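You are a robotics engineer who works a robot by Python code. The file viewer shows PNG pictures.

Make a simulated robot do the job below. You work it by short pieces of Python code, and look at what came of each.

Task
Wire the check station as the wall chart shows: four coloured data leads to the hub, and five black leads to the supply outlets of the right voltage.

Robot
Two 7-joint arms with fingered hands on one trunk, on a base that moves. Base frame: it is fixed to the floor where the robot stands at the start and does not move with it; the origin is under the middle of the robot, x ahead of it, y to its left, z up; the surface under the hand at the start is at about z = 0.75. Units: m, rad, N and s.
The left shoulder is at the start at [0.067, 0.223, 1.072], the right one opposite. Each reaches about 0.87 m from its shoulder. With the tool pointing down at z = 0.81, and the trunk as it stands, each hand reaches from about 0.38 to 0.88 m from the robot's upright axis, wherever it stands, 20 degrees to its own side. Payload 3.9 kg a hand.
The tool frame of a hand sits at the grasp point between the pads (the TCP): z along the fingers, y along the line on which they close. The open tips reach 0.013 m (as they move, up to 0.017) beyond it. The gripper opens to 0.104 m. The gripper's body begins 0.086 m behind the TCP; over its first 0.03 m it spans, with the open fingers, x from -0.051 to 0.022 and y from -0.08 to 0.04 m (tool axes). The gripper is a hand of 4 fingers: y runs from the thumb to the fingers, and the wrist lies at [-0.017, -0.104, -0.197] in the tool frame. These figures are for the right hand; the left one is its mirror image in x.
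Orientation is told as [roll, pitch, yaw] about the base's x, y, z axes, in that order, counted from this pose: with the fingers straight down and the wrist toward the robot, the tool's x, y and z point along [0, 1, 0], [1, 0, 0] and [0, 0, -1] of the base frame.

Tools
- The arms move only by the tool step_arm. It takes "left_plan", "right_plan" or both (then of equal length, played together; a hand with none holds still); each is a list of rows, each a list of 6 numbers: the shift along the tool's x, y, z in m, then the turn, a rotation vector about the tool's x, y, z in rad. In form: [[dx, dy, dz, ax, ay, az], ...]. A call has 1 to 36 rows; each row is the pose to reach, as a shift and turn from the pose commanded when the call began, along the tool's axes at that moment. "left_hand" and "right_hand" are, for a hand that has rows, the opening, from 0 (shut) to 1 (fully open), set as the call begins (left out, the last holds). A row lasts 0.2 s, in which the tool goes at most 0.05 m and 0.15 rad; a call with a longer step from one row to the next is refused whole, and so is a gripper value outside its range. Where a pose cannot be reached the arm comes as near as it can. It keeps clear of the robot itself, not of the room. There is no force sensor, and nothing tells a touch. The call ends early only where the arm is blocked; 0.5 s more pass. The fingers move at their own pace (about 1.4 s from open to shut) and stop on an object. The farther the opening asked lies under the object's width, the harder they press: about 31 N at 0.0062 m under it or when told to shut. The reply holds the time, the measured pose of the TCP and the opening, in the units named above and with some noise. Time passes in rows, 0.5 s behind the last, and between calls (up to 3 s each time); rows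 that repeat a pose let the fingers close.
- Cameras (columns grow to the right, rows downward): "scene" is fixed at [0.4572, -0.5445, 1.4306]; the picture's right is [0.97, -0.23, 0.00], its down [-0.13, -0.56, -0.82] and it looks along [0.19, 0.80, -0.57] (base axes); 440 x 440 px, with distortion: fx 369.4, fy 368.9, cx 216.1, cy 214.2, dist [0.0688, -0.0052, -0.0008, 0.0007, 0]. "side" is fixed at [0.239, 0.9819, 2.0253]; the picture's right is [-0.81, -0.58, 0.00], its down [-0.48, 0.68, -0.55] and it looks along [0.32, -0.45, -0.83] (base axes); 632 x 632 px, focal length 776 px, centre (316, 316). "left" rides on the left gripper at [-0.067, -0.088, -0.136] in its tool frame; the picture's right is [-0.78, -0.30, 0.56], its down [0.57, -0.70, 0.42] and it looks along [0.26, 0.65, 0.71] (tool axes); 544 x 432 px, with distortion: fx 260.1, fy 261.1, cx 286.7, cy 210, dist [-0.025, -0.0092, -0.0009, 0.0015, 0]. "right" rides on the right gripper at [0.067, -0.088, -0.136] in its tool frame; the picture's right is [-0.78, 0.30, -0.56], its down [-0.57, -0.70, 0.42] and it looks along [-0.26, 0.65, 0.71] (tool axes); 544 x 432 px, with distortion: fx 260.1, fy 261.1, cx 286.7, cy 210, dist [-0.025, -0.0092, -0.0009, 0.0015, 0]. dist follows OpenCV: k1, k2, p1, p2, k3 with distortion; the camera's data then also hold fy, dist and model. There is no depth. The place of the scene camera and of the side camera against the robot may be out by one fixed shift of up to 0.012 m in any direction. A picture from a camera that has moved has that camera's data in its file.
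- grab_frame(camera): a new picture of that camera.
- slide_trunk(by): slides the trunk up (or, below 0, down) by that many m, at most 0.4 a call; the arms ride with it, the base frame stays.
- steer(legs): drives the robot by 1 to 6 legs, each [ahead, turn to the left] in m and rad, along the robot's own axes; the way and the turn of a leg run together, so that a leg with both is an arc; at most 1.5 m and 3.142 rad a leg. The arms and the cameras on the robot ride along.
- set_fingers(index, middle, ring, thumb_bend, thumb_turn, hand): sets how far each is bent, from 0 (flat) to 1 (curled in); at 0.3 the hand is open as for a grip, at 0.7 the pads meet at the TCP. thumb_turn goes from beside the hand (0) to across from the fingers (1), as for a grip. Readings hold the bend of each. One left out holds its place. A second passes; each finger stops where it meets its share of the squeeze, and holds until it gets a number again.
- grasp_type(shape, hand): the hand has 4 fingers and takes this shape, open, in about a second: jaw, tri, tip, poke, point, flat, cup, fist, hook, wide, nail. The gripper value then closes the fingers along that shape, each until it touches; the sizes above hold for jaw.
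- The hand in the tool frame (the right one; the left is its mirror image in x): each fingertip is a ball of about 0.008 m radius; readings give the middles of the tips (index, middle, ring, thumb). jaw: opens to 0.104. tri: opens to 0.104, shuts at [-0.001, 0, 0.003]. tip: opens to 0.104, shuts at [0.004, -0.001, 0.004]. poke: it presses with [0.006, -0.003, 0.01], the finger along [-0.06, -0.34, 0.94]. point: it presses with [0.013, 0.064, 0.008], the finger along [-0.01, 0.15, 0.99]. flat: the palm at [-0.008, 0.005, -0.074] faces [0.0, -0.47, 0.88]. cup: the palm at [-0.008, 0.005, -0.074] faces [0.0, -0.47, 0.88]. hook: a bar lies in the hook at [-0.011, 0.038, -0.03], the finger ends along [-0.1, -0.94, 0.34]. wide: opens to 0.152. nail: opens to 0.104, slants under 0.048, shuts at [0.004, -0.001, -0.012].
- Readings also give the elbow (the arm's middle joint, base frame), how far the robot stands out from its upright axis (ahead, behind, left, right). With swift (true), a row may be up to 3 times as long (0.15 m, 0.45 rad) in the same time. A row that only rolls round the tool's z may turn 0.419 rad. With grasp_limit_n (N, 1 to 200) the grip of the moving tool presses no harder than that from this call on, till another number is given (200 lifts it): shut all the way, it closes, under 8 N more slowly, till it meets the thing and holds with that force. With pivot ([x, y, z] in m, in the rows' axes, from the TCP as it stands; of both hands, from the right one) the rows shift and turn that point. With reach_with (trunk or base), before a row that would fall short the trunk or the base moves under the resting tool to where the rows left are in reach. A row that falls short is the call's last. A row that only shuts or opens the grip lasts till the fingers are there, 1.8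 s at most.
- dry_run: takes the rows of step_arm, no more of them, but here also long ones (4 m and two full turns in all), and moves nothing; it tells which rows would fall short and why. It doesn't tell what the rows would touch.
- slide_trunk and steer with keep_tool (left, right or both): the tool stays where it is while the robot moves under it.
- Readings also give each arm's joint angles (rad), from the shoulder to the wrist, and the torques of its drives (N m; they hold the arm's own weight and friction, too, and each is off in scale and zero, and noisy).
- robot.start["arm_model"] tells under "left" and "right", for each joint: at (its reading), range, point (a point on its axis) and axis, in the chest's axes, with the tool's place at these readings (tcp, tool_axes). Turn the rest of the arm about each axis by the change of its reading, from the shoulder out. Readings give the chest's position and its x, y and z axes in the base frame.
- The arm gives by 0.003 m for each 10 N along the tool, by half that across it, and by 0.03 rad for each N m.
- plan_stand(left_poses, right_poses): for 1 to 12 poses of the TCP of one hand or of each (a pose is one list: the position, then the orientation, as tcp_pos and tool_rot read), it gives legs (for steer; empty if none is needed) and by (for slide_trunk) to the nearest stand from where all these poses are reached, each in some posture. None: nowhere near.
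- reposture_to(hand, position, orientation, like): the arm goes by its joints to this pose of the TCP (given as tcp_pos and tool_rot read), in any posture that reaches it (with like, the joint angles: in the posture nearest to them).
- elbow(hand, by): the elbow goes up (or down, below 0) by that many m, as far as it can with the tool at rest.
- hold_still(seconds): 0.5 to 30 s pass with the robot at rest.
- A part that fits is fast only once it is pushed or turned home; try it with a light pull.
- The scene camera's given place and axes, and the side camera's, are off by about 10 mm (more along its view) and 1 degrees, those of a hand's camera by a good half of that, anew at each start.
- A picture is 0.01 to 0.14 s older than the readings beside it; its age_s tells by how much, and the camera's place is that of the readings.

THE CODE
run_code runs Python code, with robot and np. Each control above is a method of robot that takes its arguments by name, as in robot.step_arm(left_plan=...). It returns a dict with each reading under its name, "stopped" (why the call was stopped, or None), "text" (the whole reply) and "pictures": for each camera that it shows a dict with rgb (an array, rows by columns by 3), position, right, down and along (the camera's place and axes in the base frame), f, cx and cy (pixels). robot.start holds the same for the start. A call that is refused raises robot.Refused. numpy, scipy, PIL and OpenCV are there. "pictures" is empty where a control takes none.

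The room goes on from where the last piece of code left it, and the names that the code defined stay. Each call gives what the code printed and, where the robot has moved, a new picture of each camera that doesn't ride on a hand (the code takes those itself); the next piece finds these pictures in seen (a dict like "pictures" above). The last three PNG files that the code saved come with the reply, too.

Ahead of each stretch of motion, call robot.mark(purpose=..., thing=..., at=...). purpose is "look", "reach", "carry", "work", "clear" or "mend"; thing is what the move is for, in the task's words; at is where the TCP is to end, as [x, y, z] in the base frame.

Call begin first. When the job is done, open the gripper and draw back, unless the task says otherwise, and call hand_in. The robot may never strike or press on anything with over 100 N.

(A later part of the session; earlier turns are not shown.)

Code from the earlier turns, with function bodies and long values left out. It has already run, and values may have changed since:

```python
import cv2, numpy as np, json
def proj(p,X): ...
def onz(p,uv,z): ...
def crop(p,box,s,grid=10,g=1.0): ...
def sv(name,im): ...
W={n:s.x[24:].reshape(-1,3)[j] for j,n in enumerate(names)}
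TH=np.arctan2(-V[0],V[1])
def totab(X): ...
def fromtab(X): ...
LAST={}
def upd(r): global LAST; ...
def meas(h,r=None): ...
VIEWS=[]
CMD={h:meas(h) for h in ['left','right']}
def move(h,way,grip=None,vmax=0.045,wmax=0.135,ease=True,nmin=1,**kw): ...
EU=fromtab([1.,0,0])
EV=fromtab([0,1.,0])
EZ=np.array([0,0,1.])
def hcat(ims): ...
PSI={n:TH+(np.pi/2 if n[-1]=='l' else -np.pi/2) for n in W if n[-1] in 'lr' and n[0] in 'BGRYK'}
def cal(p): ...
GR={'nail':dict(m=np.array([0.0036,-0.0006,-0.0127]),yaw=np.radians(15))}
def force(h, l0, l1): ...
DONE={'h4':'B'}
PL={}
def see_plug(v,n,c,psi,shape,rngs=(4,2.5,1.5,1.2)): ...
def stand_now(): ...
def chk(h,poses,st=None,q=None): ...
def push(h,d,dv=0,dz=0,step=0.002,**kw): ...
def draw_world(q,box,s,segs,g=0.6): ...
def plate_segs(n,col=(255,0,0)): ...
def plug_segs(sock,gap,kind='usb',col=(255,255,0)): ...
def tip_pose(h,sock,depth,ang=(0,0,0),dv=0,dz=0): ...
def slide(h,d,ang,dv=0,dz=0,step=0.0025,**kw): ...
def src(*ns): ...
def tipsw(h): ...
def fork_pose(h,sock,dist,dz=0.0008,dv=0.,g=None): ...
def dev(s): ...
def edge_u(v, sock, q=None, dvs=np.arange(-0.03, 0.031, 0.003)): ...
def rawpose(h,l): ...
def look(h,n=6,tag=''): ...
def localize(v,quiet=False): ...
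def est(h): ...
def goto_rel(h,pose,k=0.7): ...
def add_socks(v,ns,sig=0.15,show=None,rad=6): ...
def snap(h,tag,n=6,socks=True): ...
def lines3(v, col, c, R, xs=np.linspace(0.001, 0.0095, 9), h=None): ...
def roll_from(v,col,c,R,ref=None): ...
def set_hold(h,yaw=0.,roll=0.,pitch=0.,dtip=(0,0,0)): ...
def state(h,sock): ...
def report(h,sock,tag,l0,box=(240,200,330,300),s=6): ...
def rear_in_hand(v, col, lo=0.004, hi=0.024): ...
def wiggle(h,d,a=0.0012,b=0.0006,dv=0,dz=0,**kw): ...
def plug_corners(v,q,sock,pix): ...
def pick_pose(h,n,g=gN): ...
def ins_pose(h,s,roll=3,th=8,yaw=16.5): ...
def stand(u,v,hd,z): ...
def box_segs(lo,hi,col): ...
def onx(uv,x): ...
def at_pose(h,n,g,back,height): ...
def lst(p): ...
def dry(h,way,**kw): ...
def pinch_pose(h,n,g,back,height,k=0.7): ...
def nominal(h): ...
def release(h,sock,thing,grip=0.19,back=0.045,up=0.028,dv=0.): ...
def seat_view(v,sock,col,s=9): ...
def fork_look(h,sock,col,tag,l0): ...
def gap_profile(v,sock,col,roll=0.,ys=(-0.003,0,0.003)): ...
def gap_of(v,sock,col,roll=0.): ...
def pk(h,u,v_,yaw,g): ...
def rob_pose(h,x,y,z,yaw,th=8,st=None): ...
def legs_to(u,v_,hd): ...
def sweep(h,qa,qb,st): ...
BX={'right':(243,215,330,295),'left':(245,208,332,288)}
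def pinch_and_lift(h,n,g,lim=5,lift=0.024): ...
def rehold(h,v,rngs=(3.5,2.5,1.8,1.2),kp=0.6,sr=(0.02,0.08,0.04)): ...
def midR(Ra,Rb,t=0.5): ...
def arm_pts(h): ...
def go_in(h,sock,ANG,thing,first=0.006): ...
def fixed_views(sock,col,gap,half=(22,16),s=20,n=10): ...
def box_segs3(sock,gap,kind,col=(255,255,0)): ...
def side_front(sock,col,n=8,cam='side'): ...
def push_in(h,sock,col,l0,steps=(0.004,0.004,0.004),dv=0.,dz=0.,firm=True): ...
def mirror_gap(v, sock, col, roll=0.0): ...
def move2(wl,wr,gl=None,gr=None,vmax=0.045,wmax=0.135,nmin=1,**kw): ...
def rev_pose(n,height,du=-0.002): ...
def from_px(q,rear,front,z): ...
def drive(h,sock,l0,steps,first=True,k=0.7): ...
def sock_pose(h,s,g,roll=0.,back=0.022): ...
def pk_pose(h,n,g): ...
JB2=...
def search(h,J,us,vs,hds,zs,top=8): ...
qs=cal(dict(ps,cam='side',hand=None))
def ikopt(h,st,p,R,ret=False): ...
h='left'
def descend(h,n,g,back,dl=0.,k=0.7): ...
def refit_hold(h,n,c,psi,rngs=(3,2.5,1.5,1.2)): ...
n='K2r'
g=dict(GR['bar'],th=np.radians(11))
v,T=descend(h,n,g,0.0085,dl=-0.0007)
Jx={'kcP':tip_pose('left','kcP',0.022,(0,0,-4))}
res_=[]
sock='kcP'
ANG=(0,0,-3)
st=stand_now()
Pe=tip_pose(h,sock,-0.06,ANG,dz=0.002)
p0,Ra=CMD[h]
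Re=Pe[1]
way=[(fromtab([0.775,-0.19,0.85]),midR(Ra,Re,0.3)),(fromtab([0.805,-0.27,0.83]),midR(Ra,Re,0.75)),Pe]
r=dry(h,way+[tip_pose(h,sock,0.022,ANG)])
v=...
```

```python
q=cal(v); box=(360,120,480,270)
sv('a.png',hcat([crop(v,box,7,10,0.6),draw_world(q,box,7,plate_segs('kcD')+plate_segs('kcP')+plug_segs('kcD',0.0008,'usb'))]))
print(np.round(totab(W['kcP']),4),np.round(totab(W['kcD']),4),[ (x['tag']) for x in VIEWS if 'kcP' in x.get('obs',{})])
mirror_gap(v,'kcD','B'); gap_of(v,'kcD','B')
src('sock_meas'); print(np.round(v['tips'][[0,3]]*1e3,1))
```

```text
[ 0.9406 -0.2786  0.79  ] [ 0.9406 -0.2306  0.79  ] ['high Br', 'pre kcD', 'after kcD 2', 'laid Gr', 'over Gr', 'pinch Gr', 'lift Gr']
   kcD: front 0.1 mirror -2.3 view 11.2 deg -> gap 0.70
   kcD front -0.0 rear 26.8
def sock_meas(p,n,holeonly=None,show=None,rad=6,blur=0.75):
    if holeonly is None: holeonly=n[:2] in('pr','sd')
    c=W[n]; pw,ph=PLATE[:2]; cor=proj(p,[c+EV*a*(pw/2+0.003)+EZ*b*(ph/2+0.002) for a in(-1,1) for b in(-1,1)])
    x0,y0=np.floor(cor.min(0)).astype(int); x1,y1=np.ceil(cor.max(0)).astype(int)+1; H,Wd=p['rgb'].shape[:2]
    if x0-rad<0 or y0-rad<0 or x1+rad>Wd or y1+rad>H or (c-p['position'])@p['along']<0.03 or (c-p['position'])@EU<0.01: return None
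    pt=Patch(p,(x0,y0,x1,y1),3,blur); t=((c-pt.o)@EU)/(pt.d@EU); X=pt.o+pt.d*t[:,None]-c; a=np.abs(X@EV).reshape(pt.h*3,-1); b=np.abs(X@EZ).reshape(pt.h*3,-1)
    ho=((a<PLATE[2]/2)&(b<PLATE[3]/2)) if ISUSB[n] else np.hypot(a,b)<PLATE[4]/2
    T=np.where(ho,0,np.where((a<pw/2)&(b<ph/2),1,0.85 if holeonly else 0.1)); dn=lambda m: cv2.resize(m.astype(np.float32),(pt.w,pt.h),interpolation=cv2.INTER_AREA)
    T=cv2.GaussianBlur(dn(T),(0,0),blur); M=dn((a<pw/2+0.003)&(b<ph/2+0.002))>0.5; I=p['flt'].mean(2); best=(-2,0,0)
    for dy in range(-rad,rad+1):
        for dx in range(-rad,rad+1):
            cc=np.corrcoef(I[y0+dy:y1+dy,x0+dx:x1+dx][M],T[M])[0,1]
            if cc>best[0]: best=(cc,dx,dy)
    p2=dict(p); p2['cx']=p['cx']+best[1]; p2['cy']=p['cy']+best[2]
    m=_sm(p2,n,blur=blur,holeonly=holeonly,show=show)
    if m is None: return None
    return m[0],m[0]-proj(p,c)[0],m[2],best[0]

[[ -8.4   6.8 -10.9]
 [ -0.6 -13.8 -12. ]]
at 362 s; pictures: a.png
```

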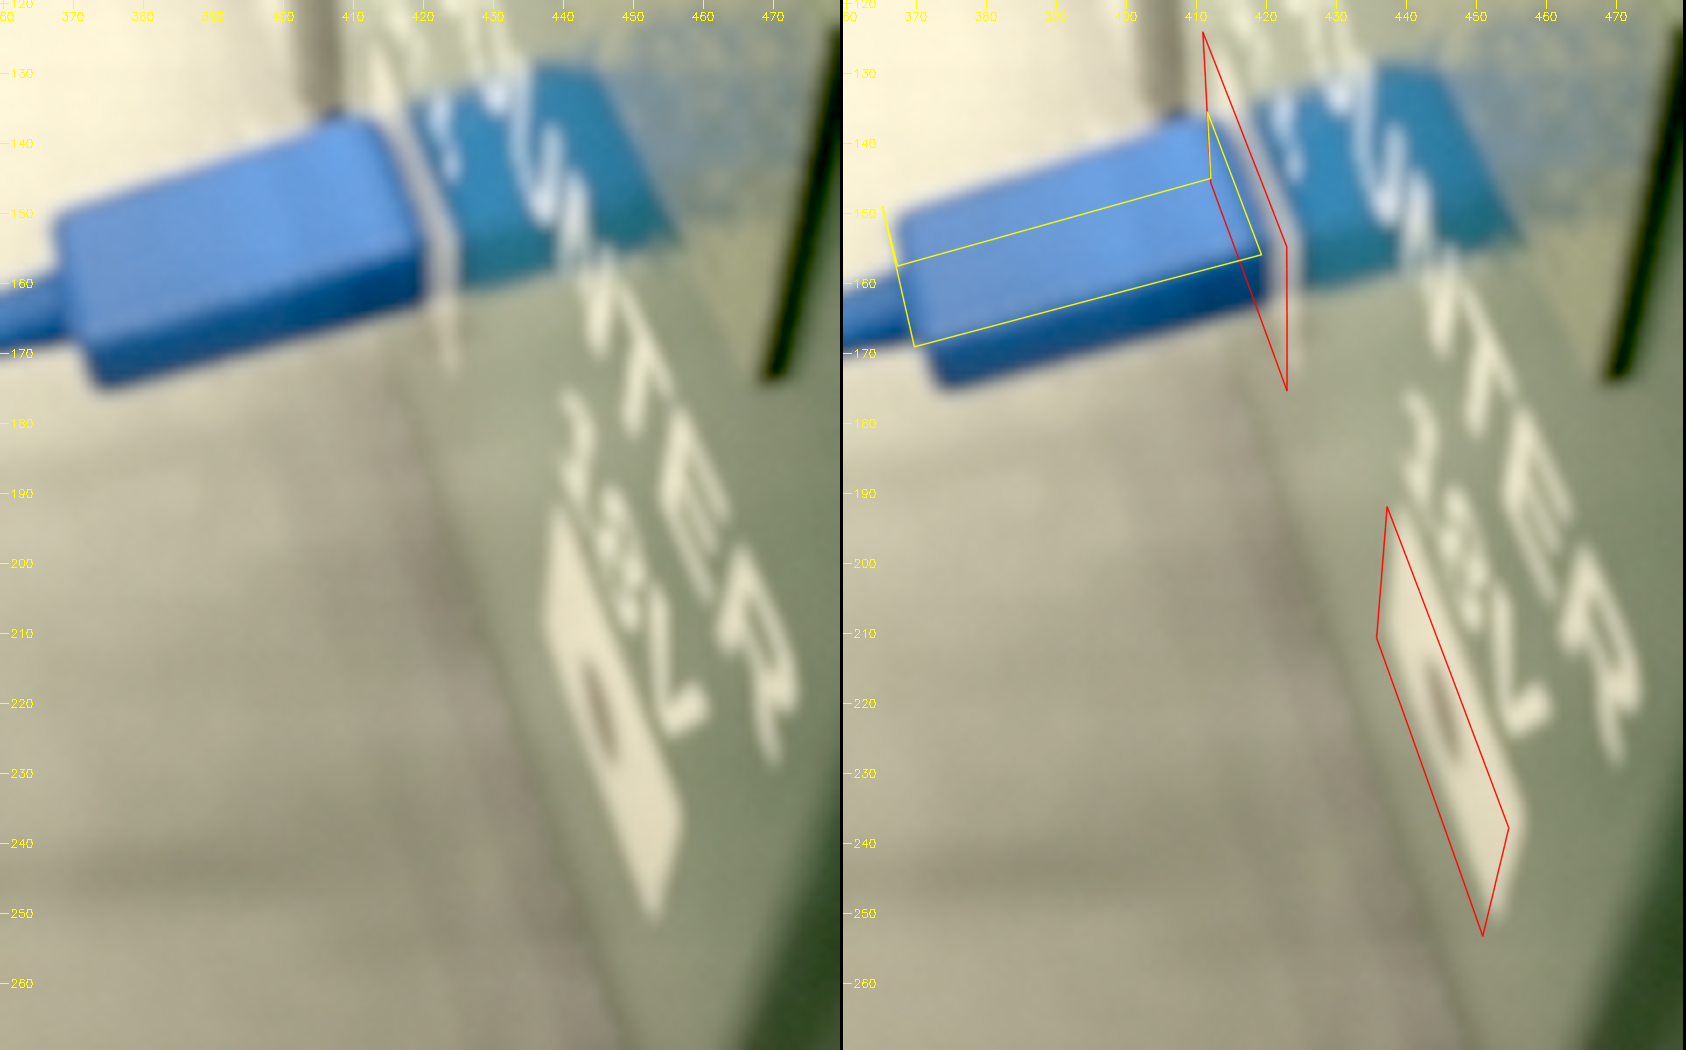

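```python
W0=W[sock].copy(); W[sock]=W0+EU*0.0007+EV*0.0003
l0,v,v1,im=go_in(h,sock,ANG,"kit counter's black lead into its 18V socket",first=0.005); sv('a.png',im); sv('b.png',v1['rgb'])
```

```text
left rows 5 t 363.0 tab [ 0.9032 -0.2781  0.7798] err mm [ 1.4 -1.5 -0.8] rot err [ 0.004 -0.001  0.004] w 0.0033 margin 0.19 chest z 1.1609
   loc at kcP 0 socks; off command mm [ 1.1 -1.  -0.1] mrad [ 5. -1.  3.] px 
   tip depth -3.7 lat -1.04 up 0.41 rpy [-2.7 -0.2  0.1]
   elbow, wrist [[0.753, -0.101, 1.103], [0.893, -0.386, 0.975], [0.888, -0.354, 0.931]] [1.283, 0.457, -1.503, 0.632, -1.73, 1.813, -0.188]
left rows 4 t 364.3 tab [ 0.9098 -0.2772  0.7796] err mm [-0.5 -1.2 -0.8] rot err [ 0.004 -0.003  0.003] w 0.0044 margin 0.2 chest z 1.1606
   loc in kcP 0 socks; off command mm [-0.4 -0.7 -0.5] mrad [ 4. -4.  3.] px 
   F [-3.2  0.1 -0.1] tips tool [[-8.2, 8.0, -11.3], [0.9, -14.3, -14.1]]
   tip depth 3.5 lat -0.10 up -0.14 rpy [-2.8 -0.4  0.1]
at 364 s; pictures: scene, side, a.png, b.png
```

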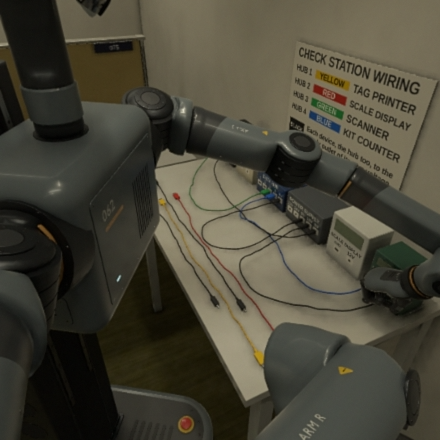

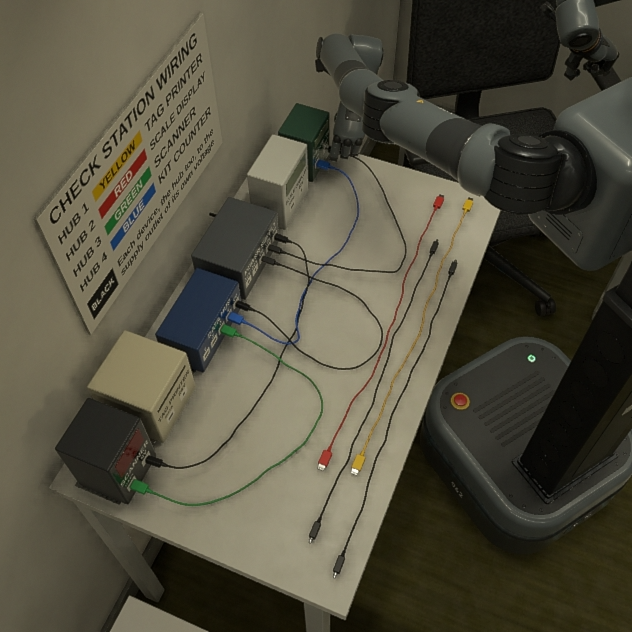

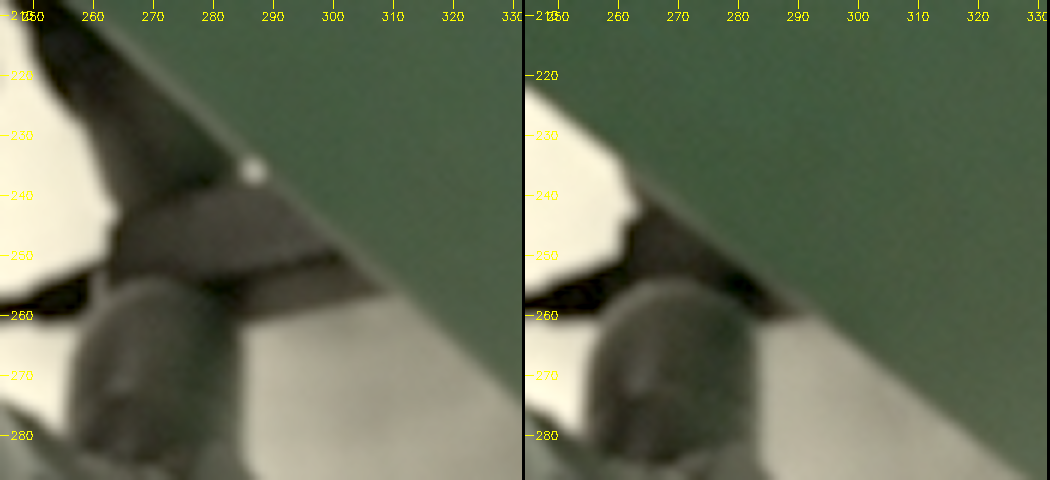

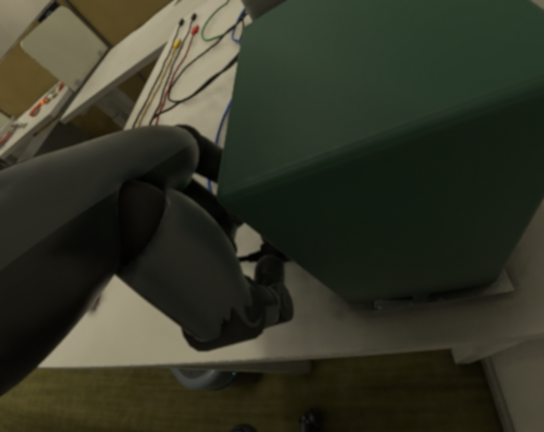

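```python
v1=drive(h,sock,l0,(0.004,0.004,0.004))
sv('a.png',crop(v1,BX[h],6,10,0.6))
```

```text
tip depth 3.5 lat -0.10 up -0.14 rpy [-2.8 -0.4  0.1]
left rows 2 t 365.0 tab [ 0.912  -0.2764  0.7793] err mm [-2.4 -0.5 -1.2] rot err [ 0.006 -0.002  0.004] w 0.0027 margin 0.2 chest z 1.1606
   loc in kcP 0 socks; off command mm [-1.8  0.  -0.8] mrad [ 5. -1.  5.] px 
   F [-5.6  2.5 -0.6] tips tool [[-8.1, 7.4, -11.2], [1.3, -12.0, -14.3]]
   tip depth 6.1 lat 0.70 up -0.44 rpy [-2.7 -0.2  0.2]
left rows 2 t 365.7 tab [ 0.9149 -0.2761  0.7789] err mm [-3.5  0.3 -1.9] rot err [0.004 0.003 0.006] w 0.0019 margin 0.2 chest z 1.1604
   loc in kcP 0 socks; off command mm [-3.7  0.2 -0.8] mrad [5. 2. 7.] px 
   F [-9.7  2.8 -1.4] tips tool [[-8.3, 7.7, -10.9], [1.7, -10.9, -14.3]]
   tip depth 8.3 lat 0.42 up -0.25 rpy [-2.7 -0.1  0.3]
left rows 2 t 366.5 tab [ 0.9195 -0.2779  0.7792] err mm [-2.9 -1.2 -1.8] rot err [ 0.005 -0.001  0.007] w 0.0021 margin 0.21 chest z 1.1604
   loc in kcP 0 socks; off command mm [-3.7 -0.6 -1.4] mrad [ 5. -1.  7.] px 
   F [-8.6  2.8 -1.2] tips tool [[-8.3, 7.7, -10.9], [1.7, -10.9, -14.3]]
   tip depth 12.3 lat -0.57 up -0.54 rpy [-2.7 -0.2  0.3]
at 367 s; pictures: scene, side, a.png
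```

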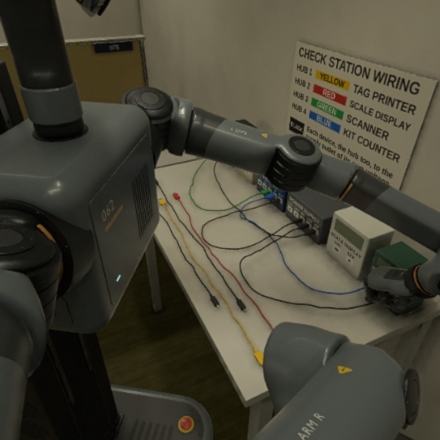

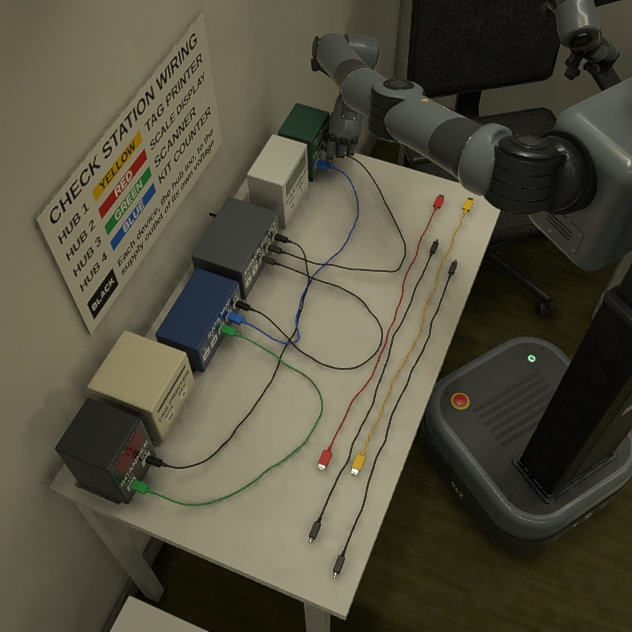

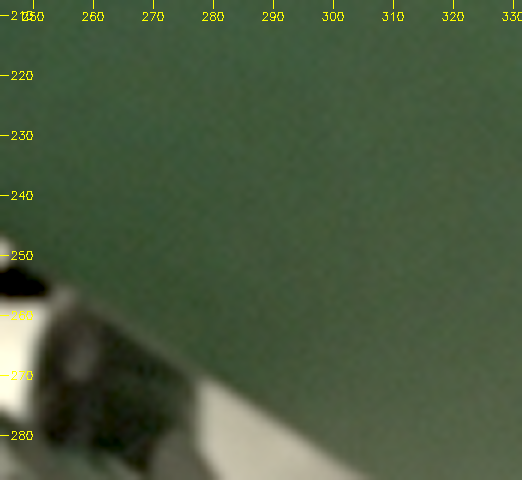

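```python
v1=drive(h,sock,l0,(0.004,),first=False)
```

```text
tip depth 12.3 lat -0.57 up -0.54 rpy [-2.7 -0.2  0.3]
left rows 2 t 367.4 tab [ 0.921  -0.2783  0.7791] err mm [-5.4 -2.  -2.3] rot err [0.003 0.001 0.004] w 0.0018 margin 0.21 chest z 1.1604
   loc in kcP 0 socks; off command mm [-5.6 -1.7 -2.1] mrad [3. 1. 4.] px 
   F [-12.    1.5  -3.2] tips tool [[-8.3, 7.7, -10.9], [2.7, -11.5, -13.8]]
   tip depth 14.3 lat -1.41 up -0.95 rpy [-2.8 -0.1  0.1]
at 367 s; pictures: scene, side
```

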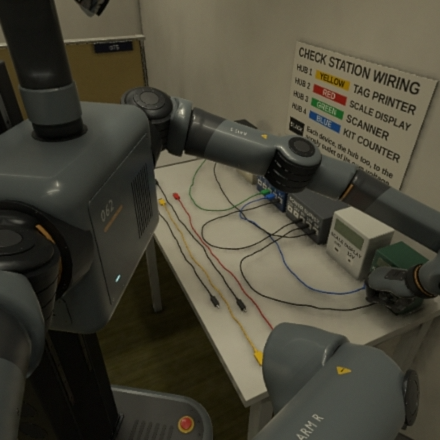

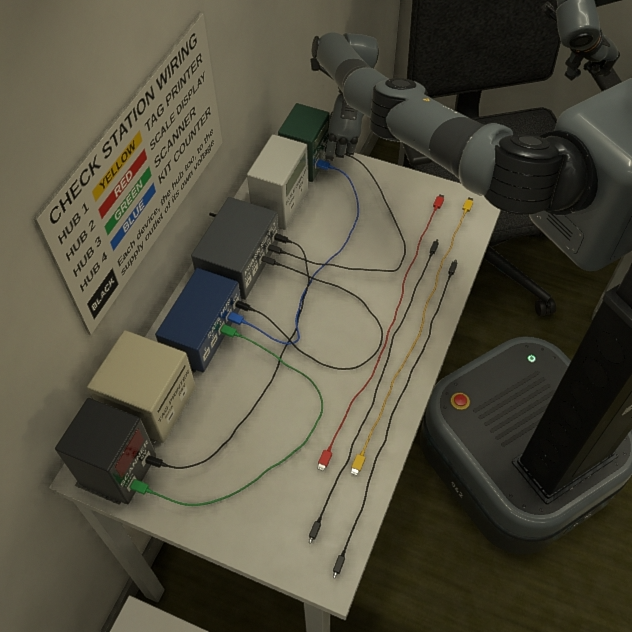

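```python
v1=drive(h,sock,l0,(0.002,),first=False)
e=(CMD[h][0]-est(h)[0])@EU
push(h,-e-0.0002,step=0.003); print(force(h,l0,LAST))
DONE[sock]='K'
v=release(h,sock,"kit counter's black lead",grip=0.165,back=0.07,up=0.03)
W[sock]=W0
mirror_gap(v,sock,'K',-3); gap_of(v,sock,'K',-3); mirror_gap(v,'kcD','B'); gap_of(v,'kcD','B'); sv('a.png',seat_view(v,sock,'K')); sv('b.png',v['rgb'])
```

```text
tip depth 14.3 lat -1.41 up -0.95 rpy [-2.8 -0.1  0.1]
left rows 2 t 367.9 tab [ 0.9238 -0.2779  0.779 ] err mm [-4.6 -2.6 -3. ] rot err [ 0.004 -0.002  0.008] w 0.0011 margin 0.21 chest z 1.1604
   loc in kcP 0 socks; off command mm [-5.8 -2.4 -3. ] mrad [ 4. -1.  7.] px 
   F [-13.9   1.3  -2.9] tips tool [[-8.3, 7.7, -10.9], [5.4, -9.1, -13.9]]
   tip depth 16.1 lat -1.03 up -1.10 rpy [-2.8 -0.2  0.3]
left rows 3 t 368.7 tab [ 0.9231 -0.2784  0.78  ] err mm [ 0.7 -3.1 -2. ] rot err [ 0.005 -0.006  0.007] w 0.0011 margin 0.21 chest z 1.1618
[-3.9  0.6 -2.7]
left rows 1 t 370.2 tab [ 0.9232 -0.2786  0.7808] err mm [ 0.8 -3.3 -1.2] rot err [ 0.007 -0.012 -0.004] w 0.022 margin 0.21 chest z 1.1618
left rows 6 t 371.7 tab [ 0.8538 -0.2773  0.8128] err mm [ 1.4 -2.   0.8] rot err [ 0.002 -0.005  0.002] w 0.0194 margin 0.13 chest z 1.1618
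   loc after kcP 0 socks; off command mm [ 1.2 -1.3  0.5] mrad [ 3. -5.  2.] px 
   kcP: front 0.4 mirror -1.0 view 5.8 deg -> gap 0.52
   kcP front 0.4 rear 27.4
   kcD: front 0.6 mirror -1.5 view 5.8 deg -> gap 0.79
   kcD front 0.4 rear 27.2
at 372 s; pictures: scene, side, a.png, b.png
```

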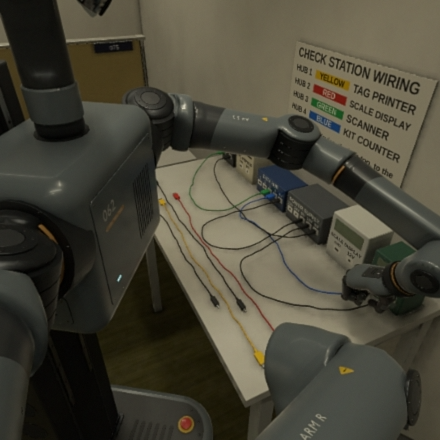

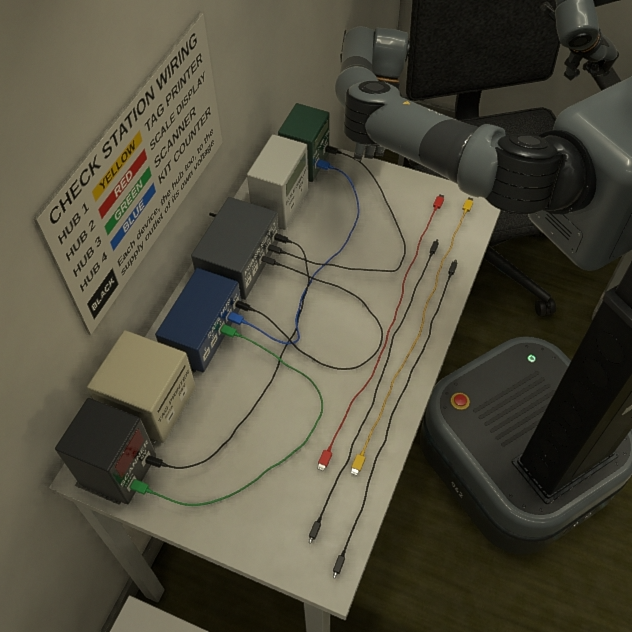

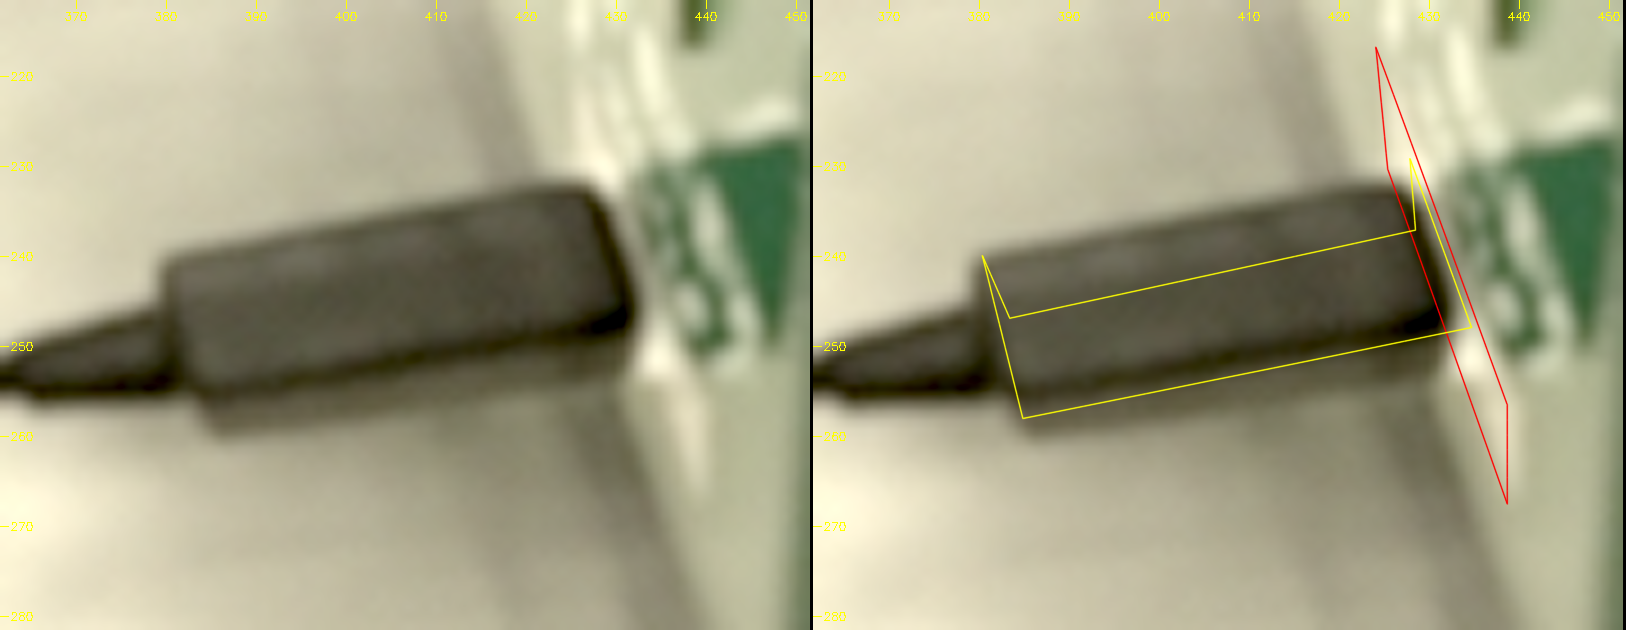

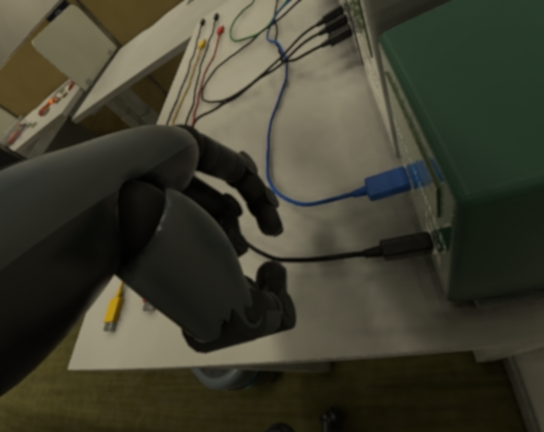

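```python
n='Rr'; g=GR['usb']; PL[n]=(W[n].copy(),PSI[n]); Pk=at_pose(h,n,g,0.009,0.027); p0,Ra=CMD[h]
way=[(fromtab([0.76,-0.26,0.825]),midR(Ra,Pk[1],0.5)),(Pk[0]+EZ*0.02+EU*0.012,midR(Ra,Pk[1],0.95)),Pk]; print(chk(h,way))
robot.mark(purpose='reach',thing='red data lead, right plug',at=lst(Pk[0]))
move(h,way,grip=0.24)
v=snap(h,'over '+n); c,psi,im=see_plug(v,n,*PL[n],'nail',rngs=(6,4,2.5,1.5,1.2)); sv('a.png',im); sv('b.png',v['rgb'])
```

```text
[0.47, 0.43, 0.44]
left rows 14 t 375.0 tab [ 0.6698 -0.2459  0.7641] err mm [ 2.7 -2.   0.3] rot err [-0.     0.003  0.003] w 0.0253 margin 0.42 chest z 1.1631
    sdD [ 0.5 -0.5] | sdP [ 0.6 -0.4]
   loc over Rr 2 socks; off command mm [ 2.2 -2.5  0.7] mrad [1. 1. 2.] px 0.08
   plug Rr [ 0.6664 -0.2524  0.7538] moved [1.5 2.4] yaw -91.2 (73, 0.05, [0.9, 0.3]) tips [[-5.5, 23.4, 24.1], [-2.9, -17.4, 23.7]]
at 375 s; pictures: scene, side, a.png, b.png
```

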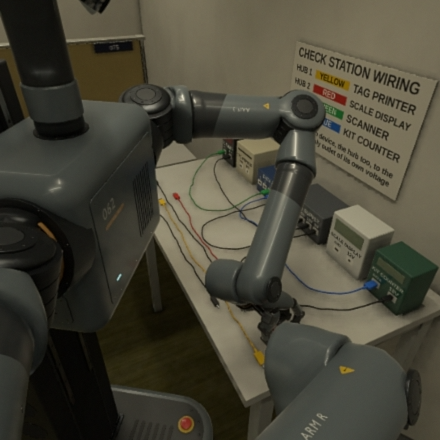

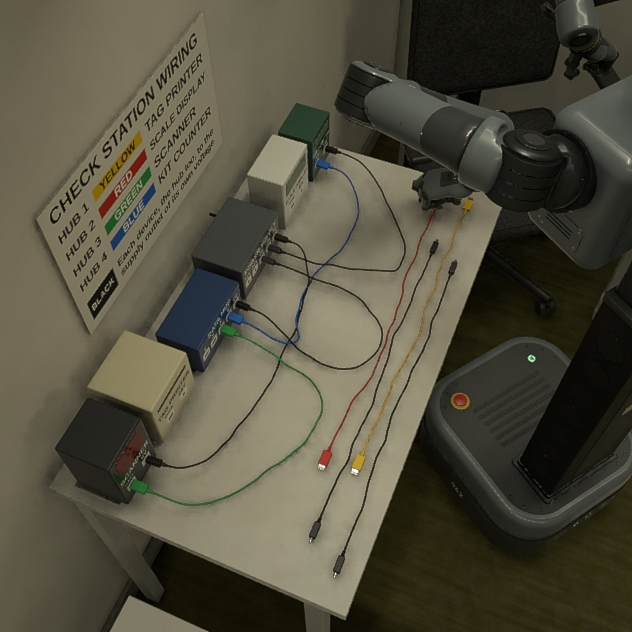

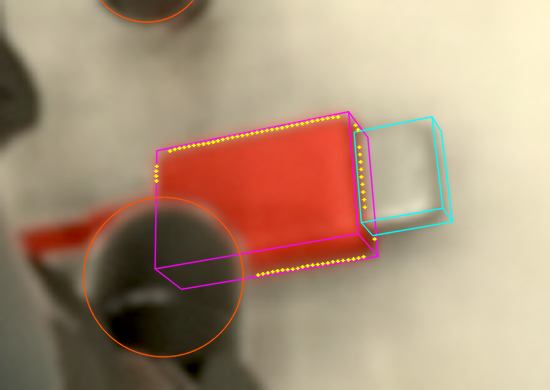

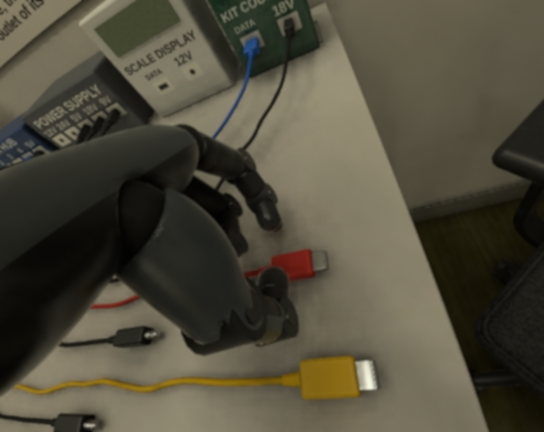

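```python
v,T=descend(h,n,g,0.0088,dl=-0.0004,k=0.6)
if T[:,2].max()<0.008:
    im=pinch_and_lift(h,n,g); sv('a.png',im)
    sock='sdD'; ANG=(0,0,0); Pe=tip_pose(h,sock,-0.065,ANG,dz=0.002); p0,Ra=CMD[h]; Re=Pe[1]
    way=[(fromtab([0.72,-0.20,0.83]),midR(Ra,Re,0.35)),(fromtab([0.80,-0.115,0.835]),midR(Ra,Re,0.85)),Pe]
    print(chk(h,way+[tip_pose(h,sock,0.014,ANG),tip_pose(h,sock,0.022,ANG)])); dry(h,way+[tip_pose(h,sock,0.022,ANG)])
else: sv('a.png',crop(v,BX[h],6,10,0.6)); sv('b.png',v['rgb'])
```

```text
left rows 5 t 376.3 tab [ 0.6693 -0.2415  0.7447] err mm [ 2.2 -1.3  2.2] rot err [-0.003  0.003  0.003] w 0.0259 margin 0.44 chest z 1.1627
    sdD [ 0.2 -0.6] | sdP [ 0.2 -0.6]
   loc down Rr 2 socks; off command mm [ 1.3 -2.3  3.2] mrad [-2.  2.  1.] px 0.05
   plug Rr [ 0.6665 -0.2526  0.7538] moved [ 0.1 -0.2] yaw -91.2 (82, 0.05, [1.0, 0.5]) tips [[-9.1, 22.3, 5.4], [-7.1, -19.3, 6.2]]
left rows 1 t 377.0 tab [ 0.6665 -0.243   0.7446] err mm [-0.7 -2.8  2.1] rot err [-0.002  0.003 -0.001] w 0.016 margin 0.44 chest z 1.1626
    sdD [0.9 0.9] | sdP [0.9 1. ]
   loc pinch Rr 2 socks; off command mm [-0.6 -2.5  3. ] mrad [-1.  3. -1.] px 0.07
   plug Rr [ 0.6654 -0.2527  0.7538] moved [-1.1 -0.2] yaw -92.3 (61, 0.05, [0.9, 0.4]) tips [[-8.3, 14.0, 4.8], [-7.5, -17.0, 6.5]]
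pinch Rr shift mm [0.   0.07 0.01] rot deg [0.1 1.1 0.3] dim [ 0.2 -0. ] [(61, 0.05)] tip moved [-0.07  0.27 -0.63]
left rows 4 t 378.3 tab [ 0.6675 -0.2412  0.7668] err mm [ 0.4 -1.   0.3] rot err [-0.001  0.002  0.001] w 0.0123 margin 0.39 chest z 1.1618
    sdD [0.  1.5] | sdP [-0.   1.7]
   loc lift Rr 2 socks; off command mm [ 0.5 -1.7  0.9] mrad [0. 1. 0.] px 0.14
lift Rr shift mm [ 0.14 -0.73 -0.06] rot deg [-0.1  2.3  0.6] dim [-0.1 -0. ] [(60, 0.05)] tip moved [-0.01 -0.37 -1.34]
   in hand: pinch moved [ 0.08 -0.81 -0.08] tip turned [ 0.   -0.12 -0.1 ] fit rpy [-0.1  1.1  0.3]
   tips [[-8.2, 12.1, -11.8], [-0.6, -17.9, -14.8]] [[-8.2, 12.1, -11.8], [-1.1, -17.0, -14.4]]
[0.42, 0.37, 0.41, 0.42, 0.42]
dry: every row is in reach | left fingertips at the last pose, as now bent (base frame): [[0.926, 0.13, 0.795], [0.91, 0.103, 0.831], [0.893, 0.091, 0.834], [0.934, 0.101, 0.796]]
at 378 s; pictures: scene, side, a.png
```

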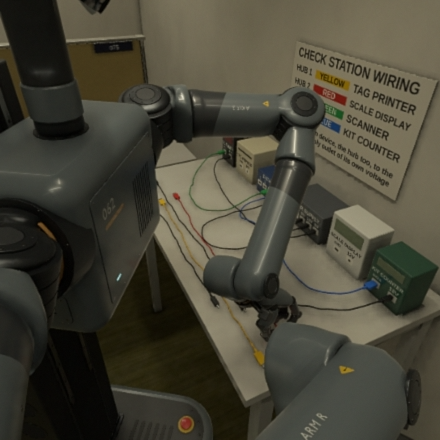

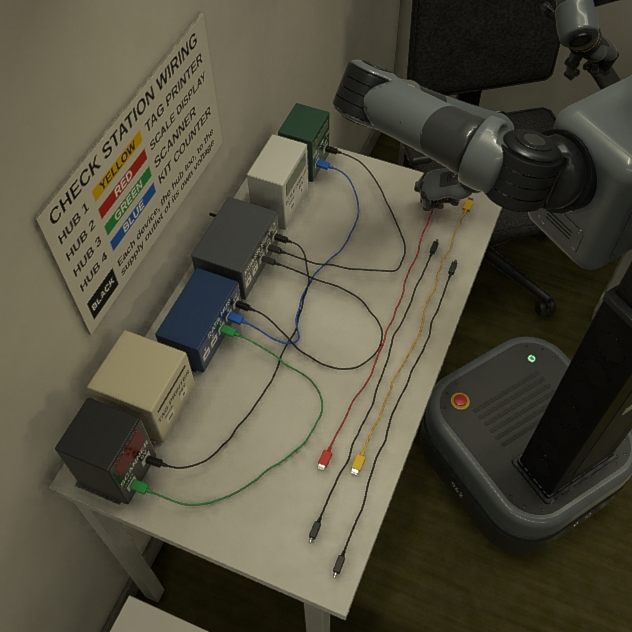

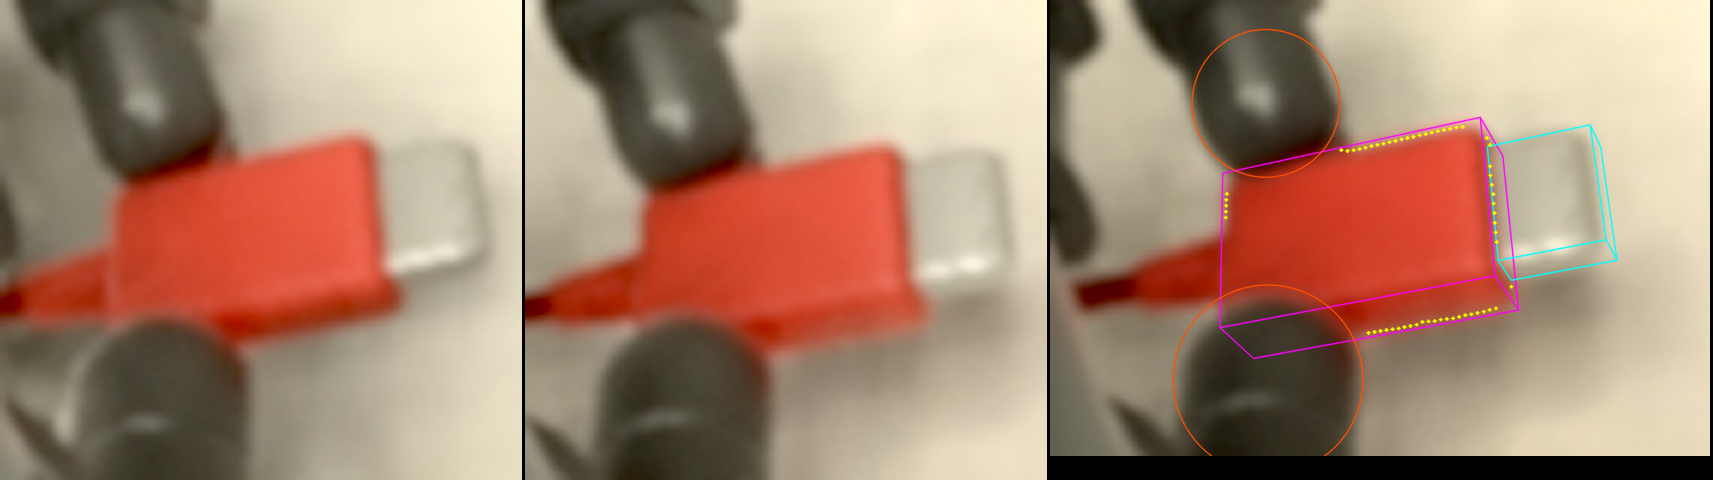

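```python
way=[(fromtab([0.74,-0.205,0.825]),midR(Ra,Re,0.35)),(fromtab([0.815,-0.125,0.83]),midR(Ra,Re,0.85)),Pe]
robot.mark(purpose='carry',thing="red data lead to the scale's DATA socket",at=lst(Pe[0]))
move(h,way,grip=0,grasp_limit_n=14,vmax=0.035)
v=snap(h,'before '+sock); im=rehold(h,v,rngs=(5,3.5,2.5,1.8,1.2)); state(h,sock); sv('a.png',v['rgb']); sv('b.png',im)
q=cal(v); u_=proj(q,W[sock])[0].astype(int); box=(u_[0]-35,u_[1]-45,u_[0]+45,u_[1]+120)
sv('c.png',hcat([crop(v,box,6,10,0.6),draw_world(q,box,6,plate_segs('sdD')+plate_segs('sdP'))]))
```

```text
left rows 14 t 381.6 tab [ 0.842  -0.0948  0.7826] err mm [-0.  -0.8 -1.2] rot err [ 0.005 -0.003  0.002] w 0.0118 margin 0.35 chest z 1.1619
    p1 [1.  0.8] | p2(x) [ 0.5 -0.3] | sdD [0.8 0.8] | sdP [0.7 0.1]
   loc before sdD 3 socks; off command mm [ 0.7 -0.2  0.8] mrad [ 4. -3.  3.] px 0.31
before sdD shift mm [ 0.06  0.02 -0.01] rot deg [-0.  -0.2  0.8] dim [-0.1  0. ] [(60, 0.04)] tip moved [0.07 0.45 0.11]
   in hand: pinch moved [ 0.22 -0.87 -0.08] tip turned [0.   0.33 0.27] fit rpy [-0.1 -1.2  0.2]
   tip depth -64.2 lat 0.26 up 3.27 rpy [ 0.2 -0.8  1. ]
at 382 s; pictures: scene, side, a.png, b.png, c.png
```

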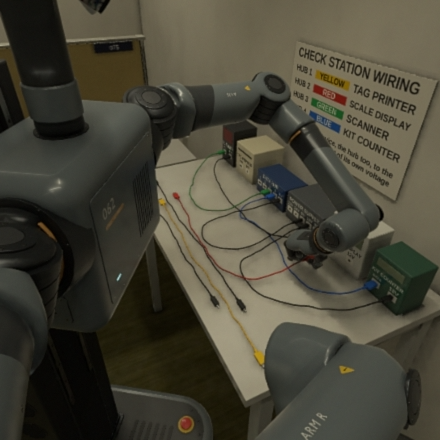

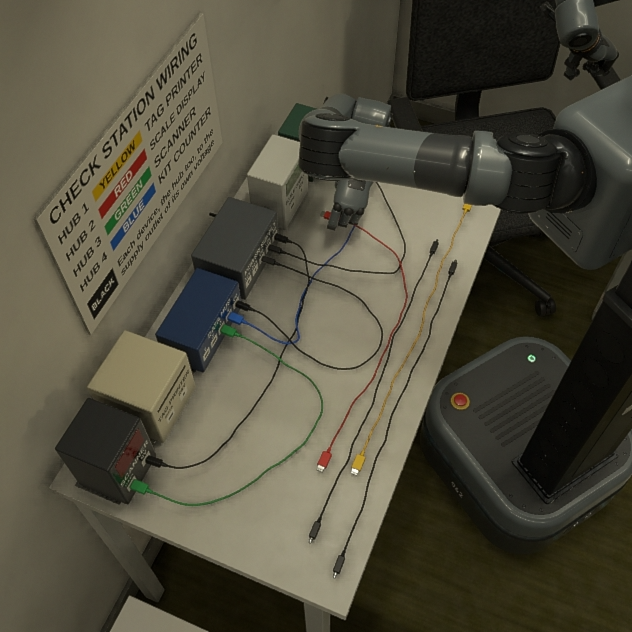

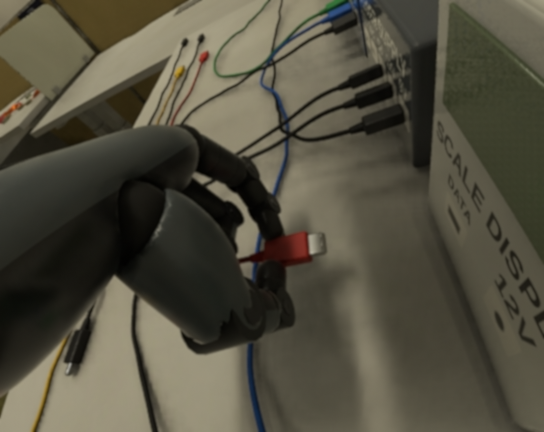

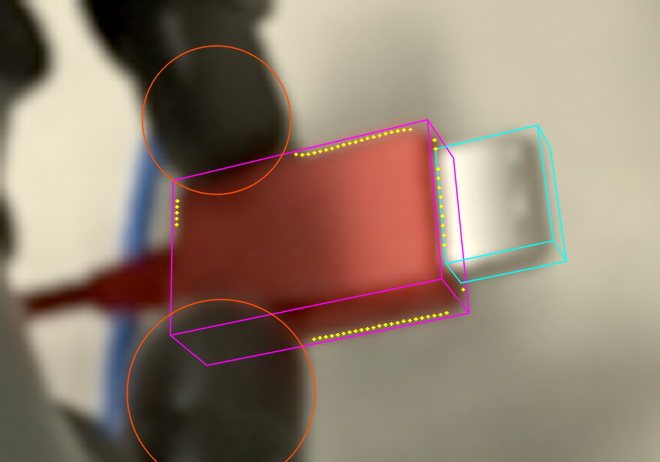

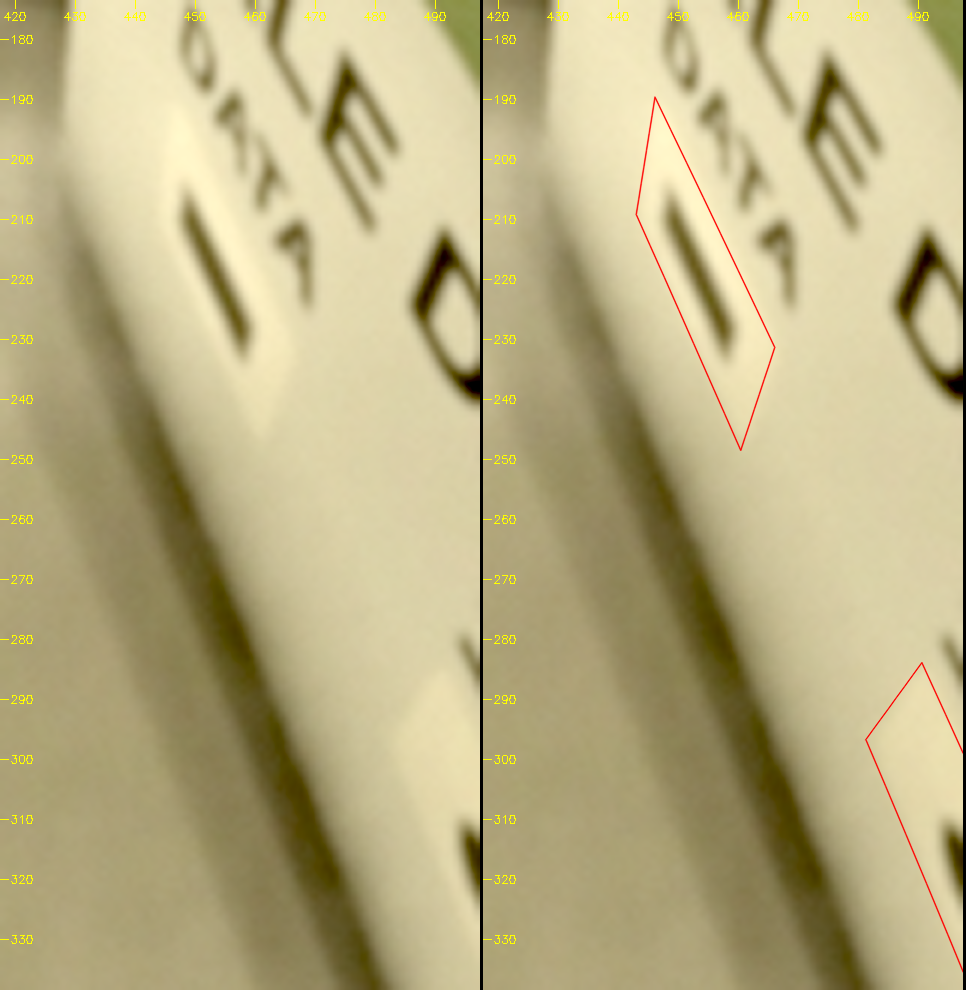

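```python
l0,v,v1,im=go_in(h,sock,ANG,"red data lead into the scale's DATA socket",first=0.005); sv('a.png',im); print(np.round(totab(cal(v1)['position']),3))
```

```text
left rows 5 t 383.0 tab [ 0.903  -0.095   0.7815] err mm [ 0.6 -1.3  0.2] rot err [0.003 0.002 0.001] w 0.0119 margin 0.37 chest z 1.1618
   loc at sdD 0 socks; off command mm [ 0.2 -1.1 -0.3] mrad [ 2.  1. -0.] px 
   tip depth -4.2 lat -1.00 up -0.88 rpy [ 0.   0.2 -0.1]
   elbow, wrist [[0.79, 0.062, 1.159], [0.876, -0.209, 0.969], [0.875, -0.175, 0.926]] [1.26, 1.072, -1.707, 1.393, -1.709, 1.639, -0.003]
left rows 4 t 384.2 tab [ 0.9115 -0.0947  0.7813] err mm [-0.  -1.6 -0.5] rot err [0.003 0.002 0.001] w 0.0112 margin 0.37 chest z 1.1619
   loc in sdD 0 socks; off command mm [-0.7 -1.6 -0.6] mrad [2. 1. 0.] px 
   F [-2.7 -0.3 -0.8] tips tool [[-8.0, 10.7, -12.0], [0.6, -15.5, -14.2]]
   tip depth 4.1 lat -0.90 up -0.70 rpy [-0.   0.2 -0.1]
[ 0.971 -0.166  0.916]
at 384 s; pictures: scene, side, a.png
```

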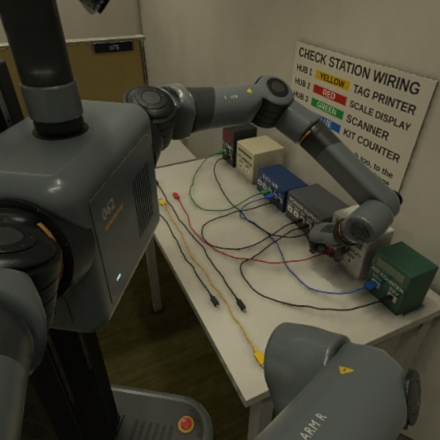

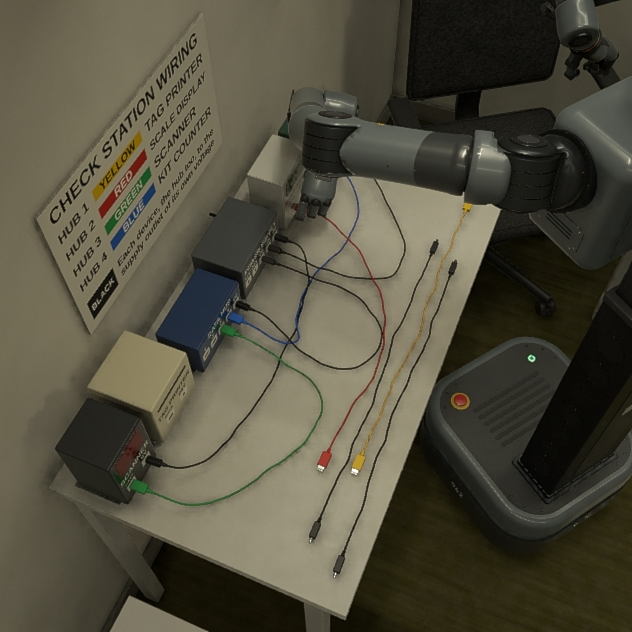

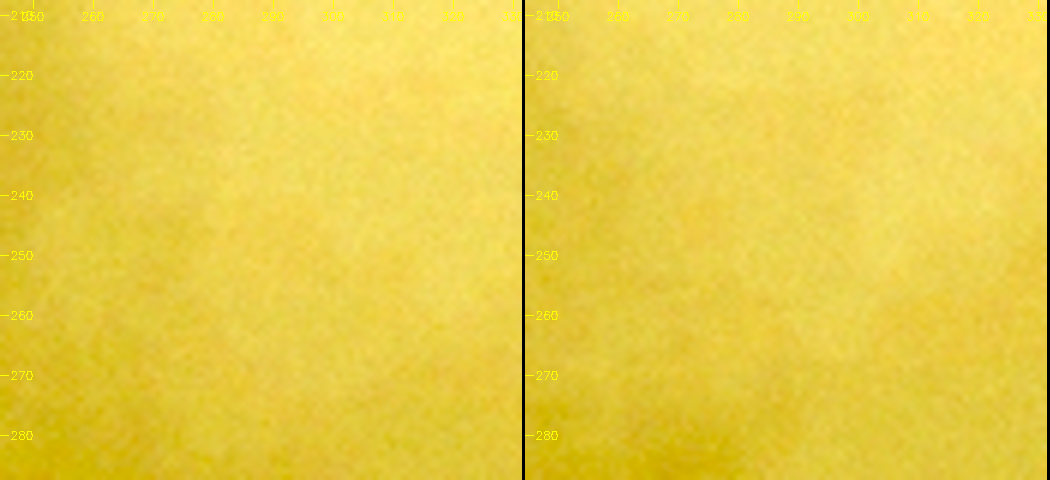

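```python
v1=drive(h,sock,l0,(0.004,0.004,0.004))
```

```text
tip depth 4.1 lat -0.90 up -0.70 rpy [-0.   0.2 -0.1]
left rows 2 t 384.9 tab [ 0.9138 -0.0935  0.7835] err mm [-1.7 -1.   1.2] rot err [0.003 0.002 0.001] w 0.0098 margin 0.37 chest z 1.1628
   loc in sdD 0 socks; off command mm [-1.9 -0.3  0.4] mrad [3. 2. 1.] px 
   F [-3.8  0.4 -0.9] tips tool [[-8.0, 10.7, -12.0], [2.6, -14.4, -13.6]]
   tip depth 6.8 lat 1.02 up 0.78 rpy [ 0.   0.2 -0. ]
left rows 2 t 385.9 tab [ 0.9158 -0.0926  0.7825] err mm [-3.7  0.7  0.7] rot err [0.007 0.001 0.001] w 0.0092 margin 0.37 chest z 1.1637
   loc in sdD 0 socks; off command mm [-4.2  0.8  1.4] mrad [7. 1. 2.] px 
   F [-8.6  3.6 -1.6] tips tool [[-8.3, 11.2, -11.2], [2.7, -12.4, -15.0]]
   tip depth 8.6 lat 1.42 up 1.30 rpy [0.3 0.2 0. ]
left rows 2 t 386.7 tab [ 0.9178 -0.0936  0.781 ] err mm [-5.7  0.6 -0.1] rot err [ 0.01  -0.001  0.003] w 0.0095 margin 0.37 chest z 1.1637
   loc in sdD 0 socks; off command mm [-6.2  1.1  0.5] mrad [9. 0. 2.] px 
   F [-11.3   4.7  -0.7] tips tool [[-7.7, 11.6, -11.7], [3.2, -12.1, -14.9]]
   tip depth 10.6 lat 0.75 up -0.32 rpy [0.4 0.1 0. ]
at 387 s; pictures: scene, side
```

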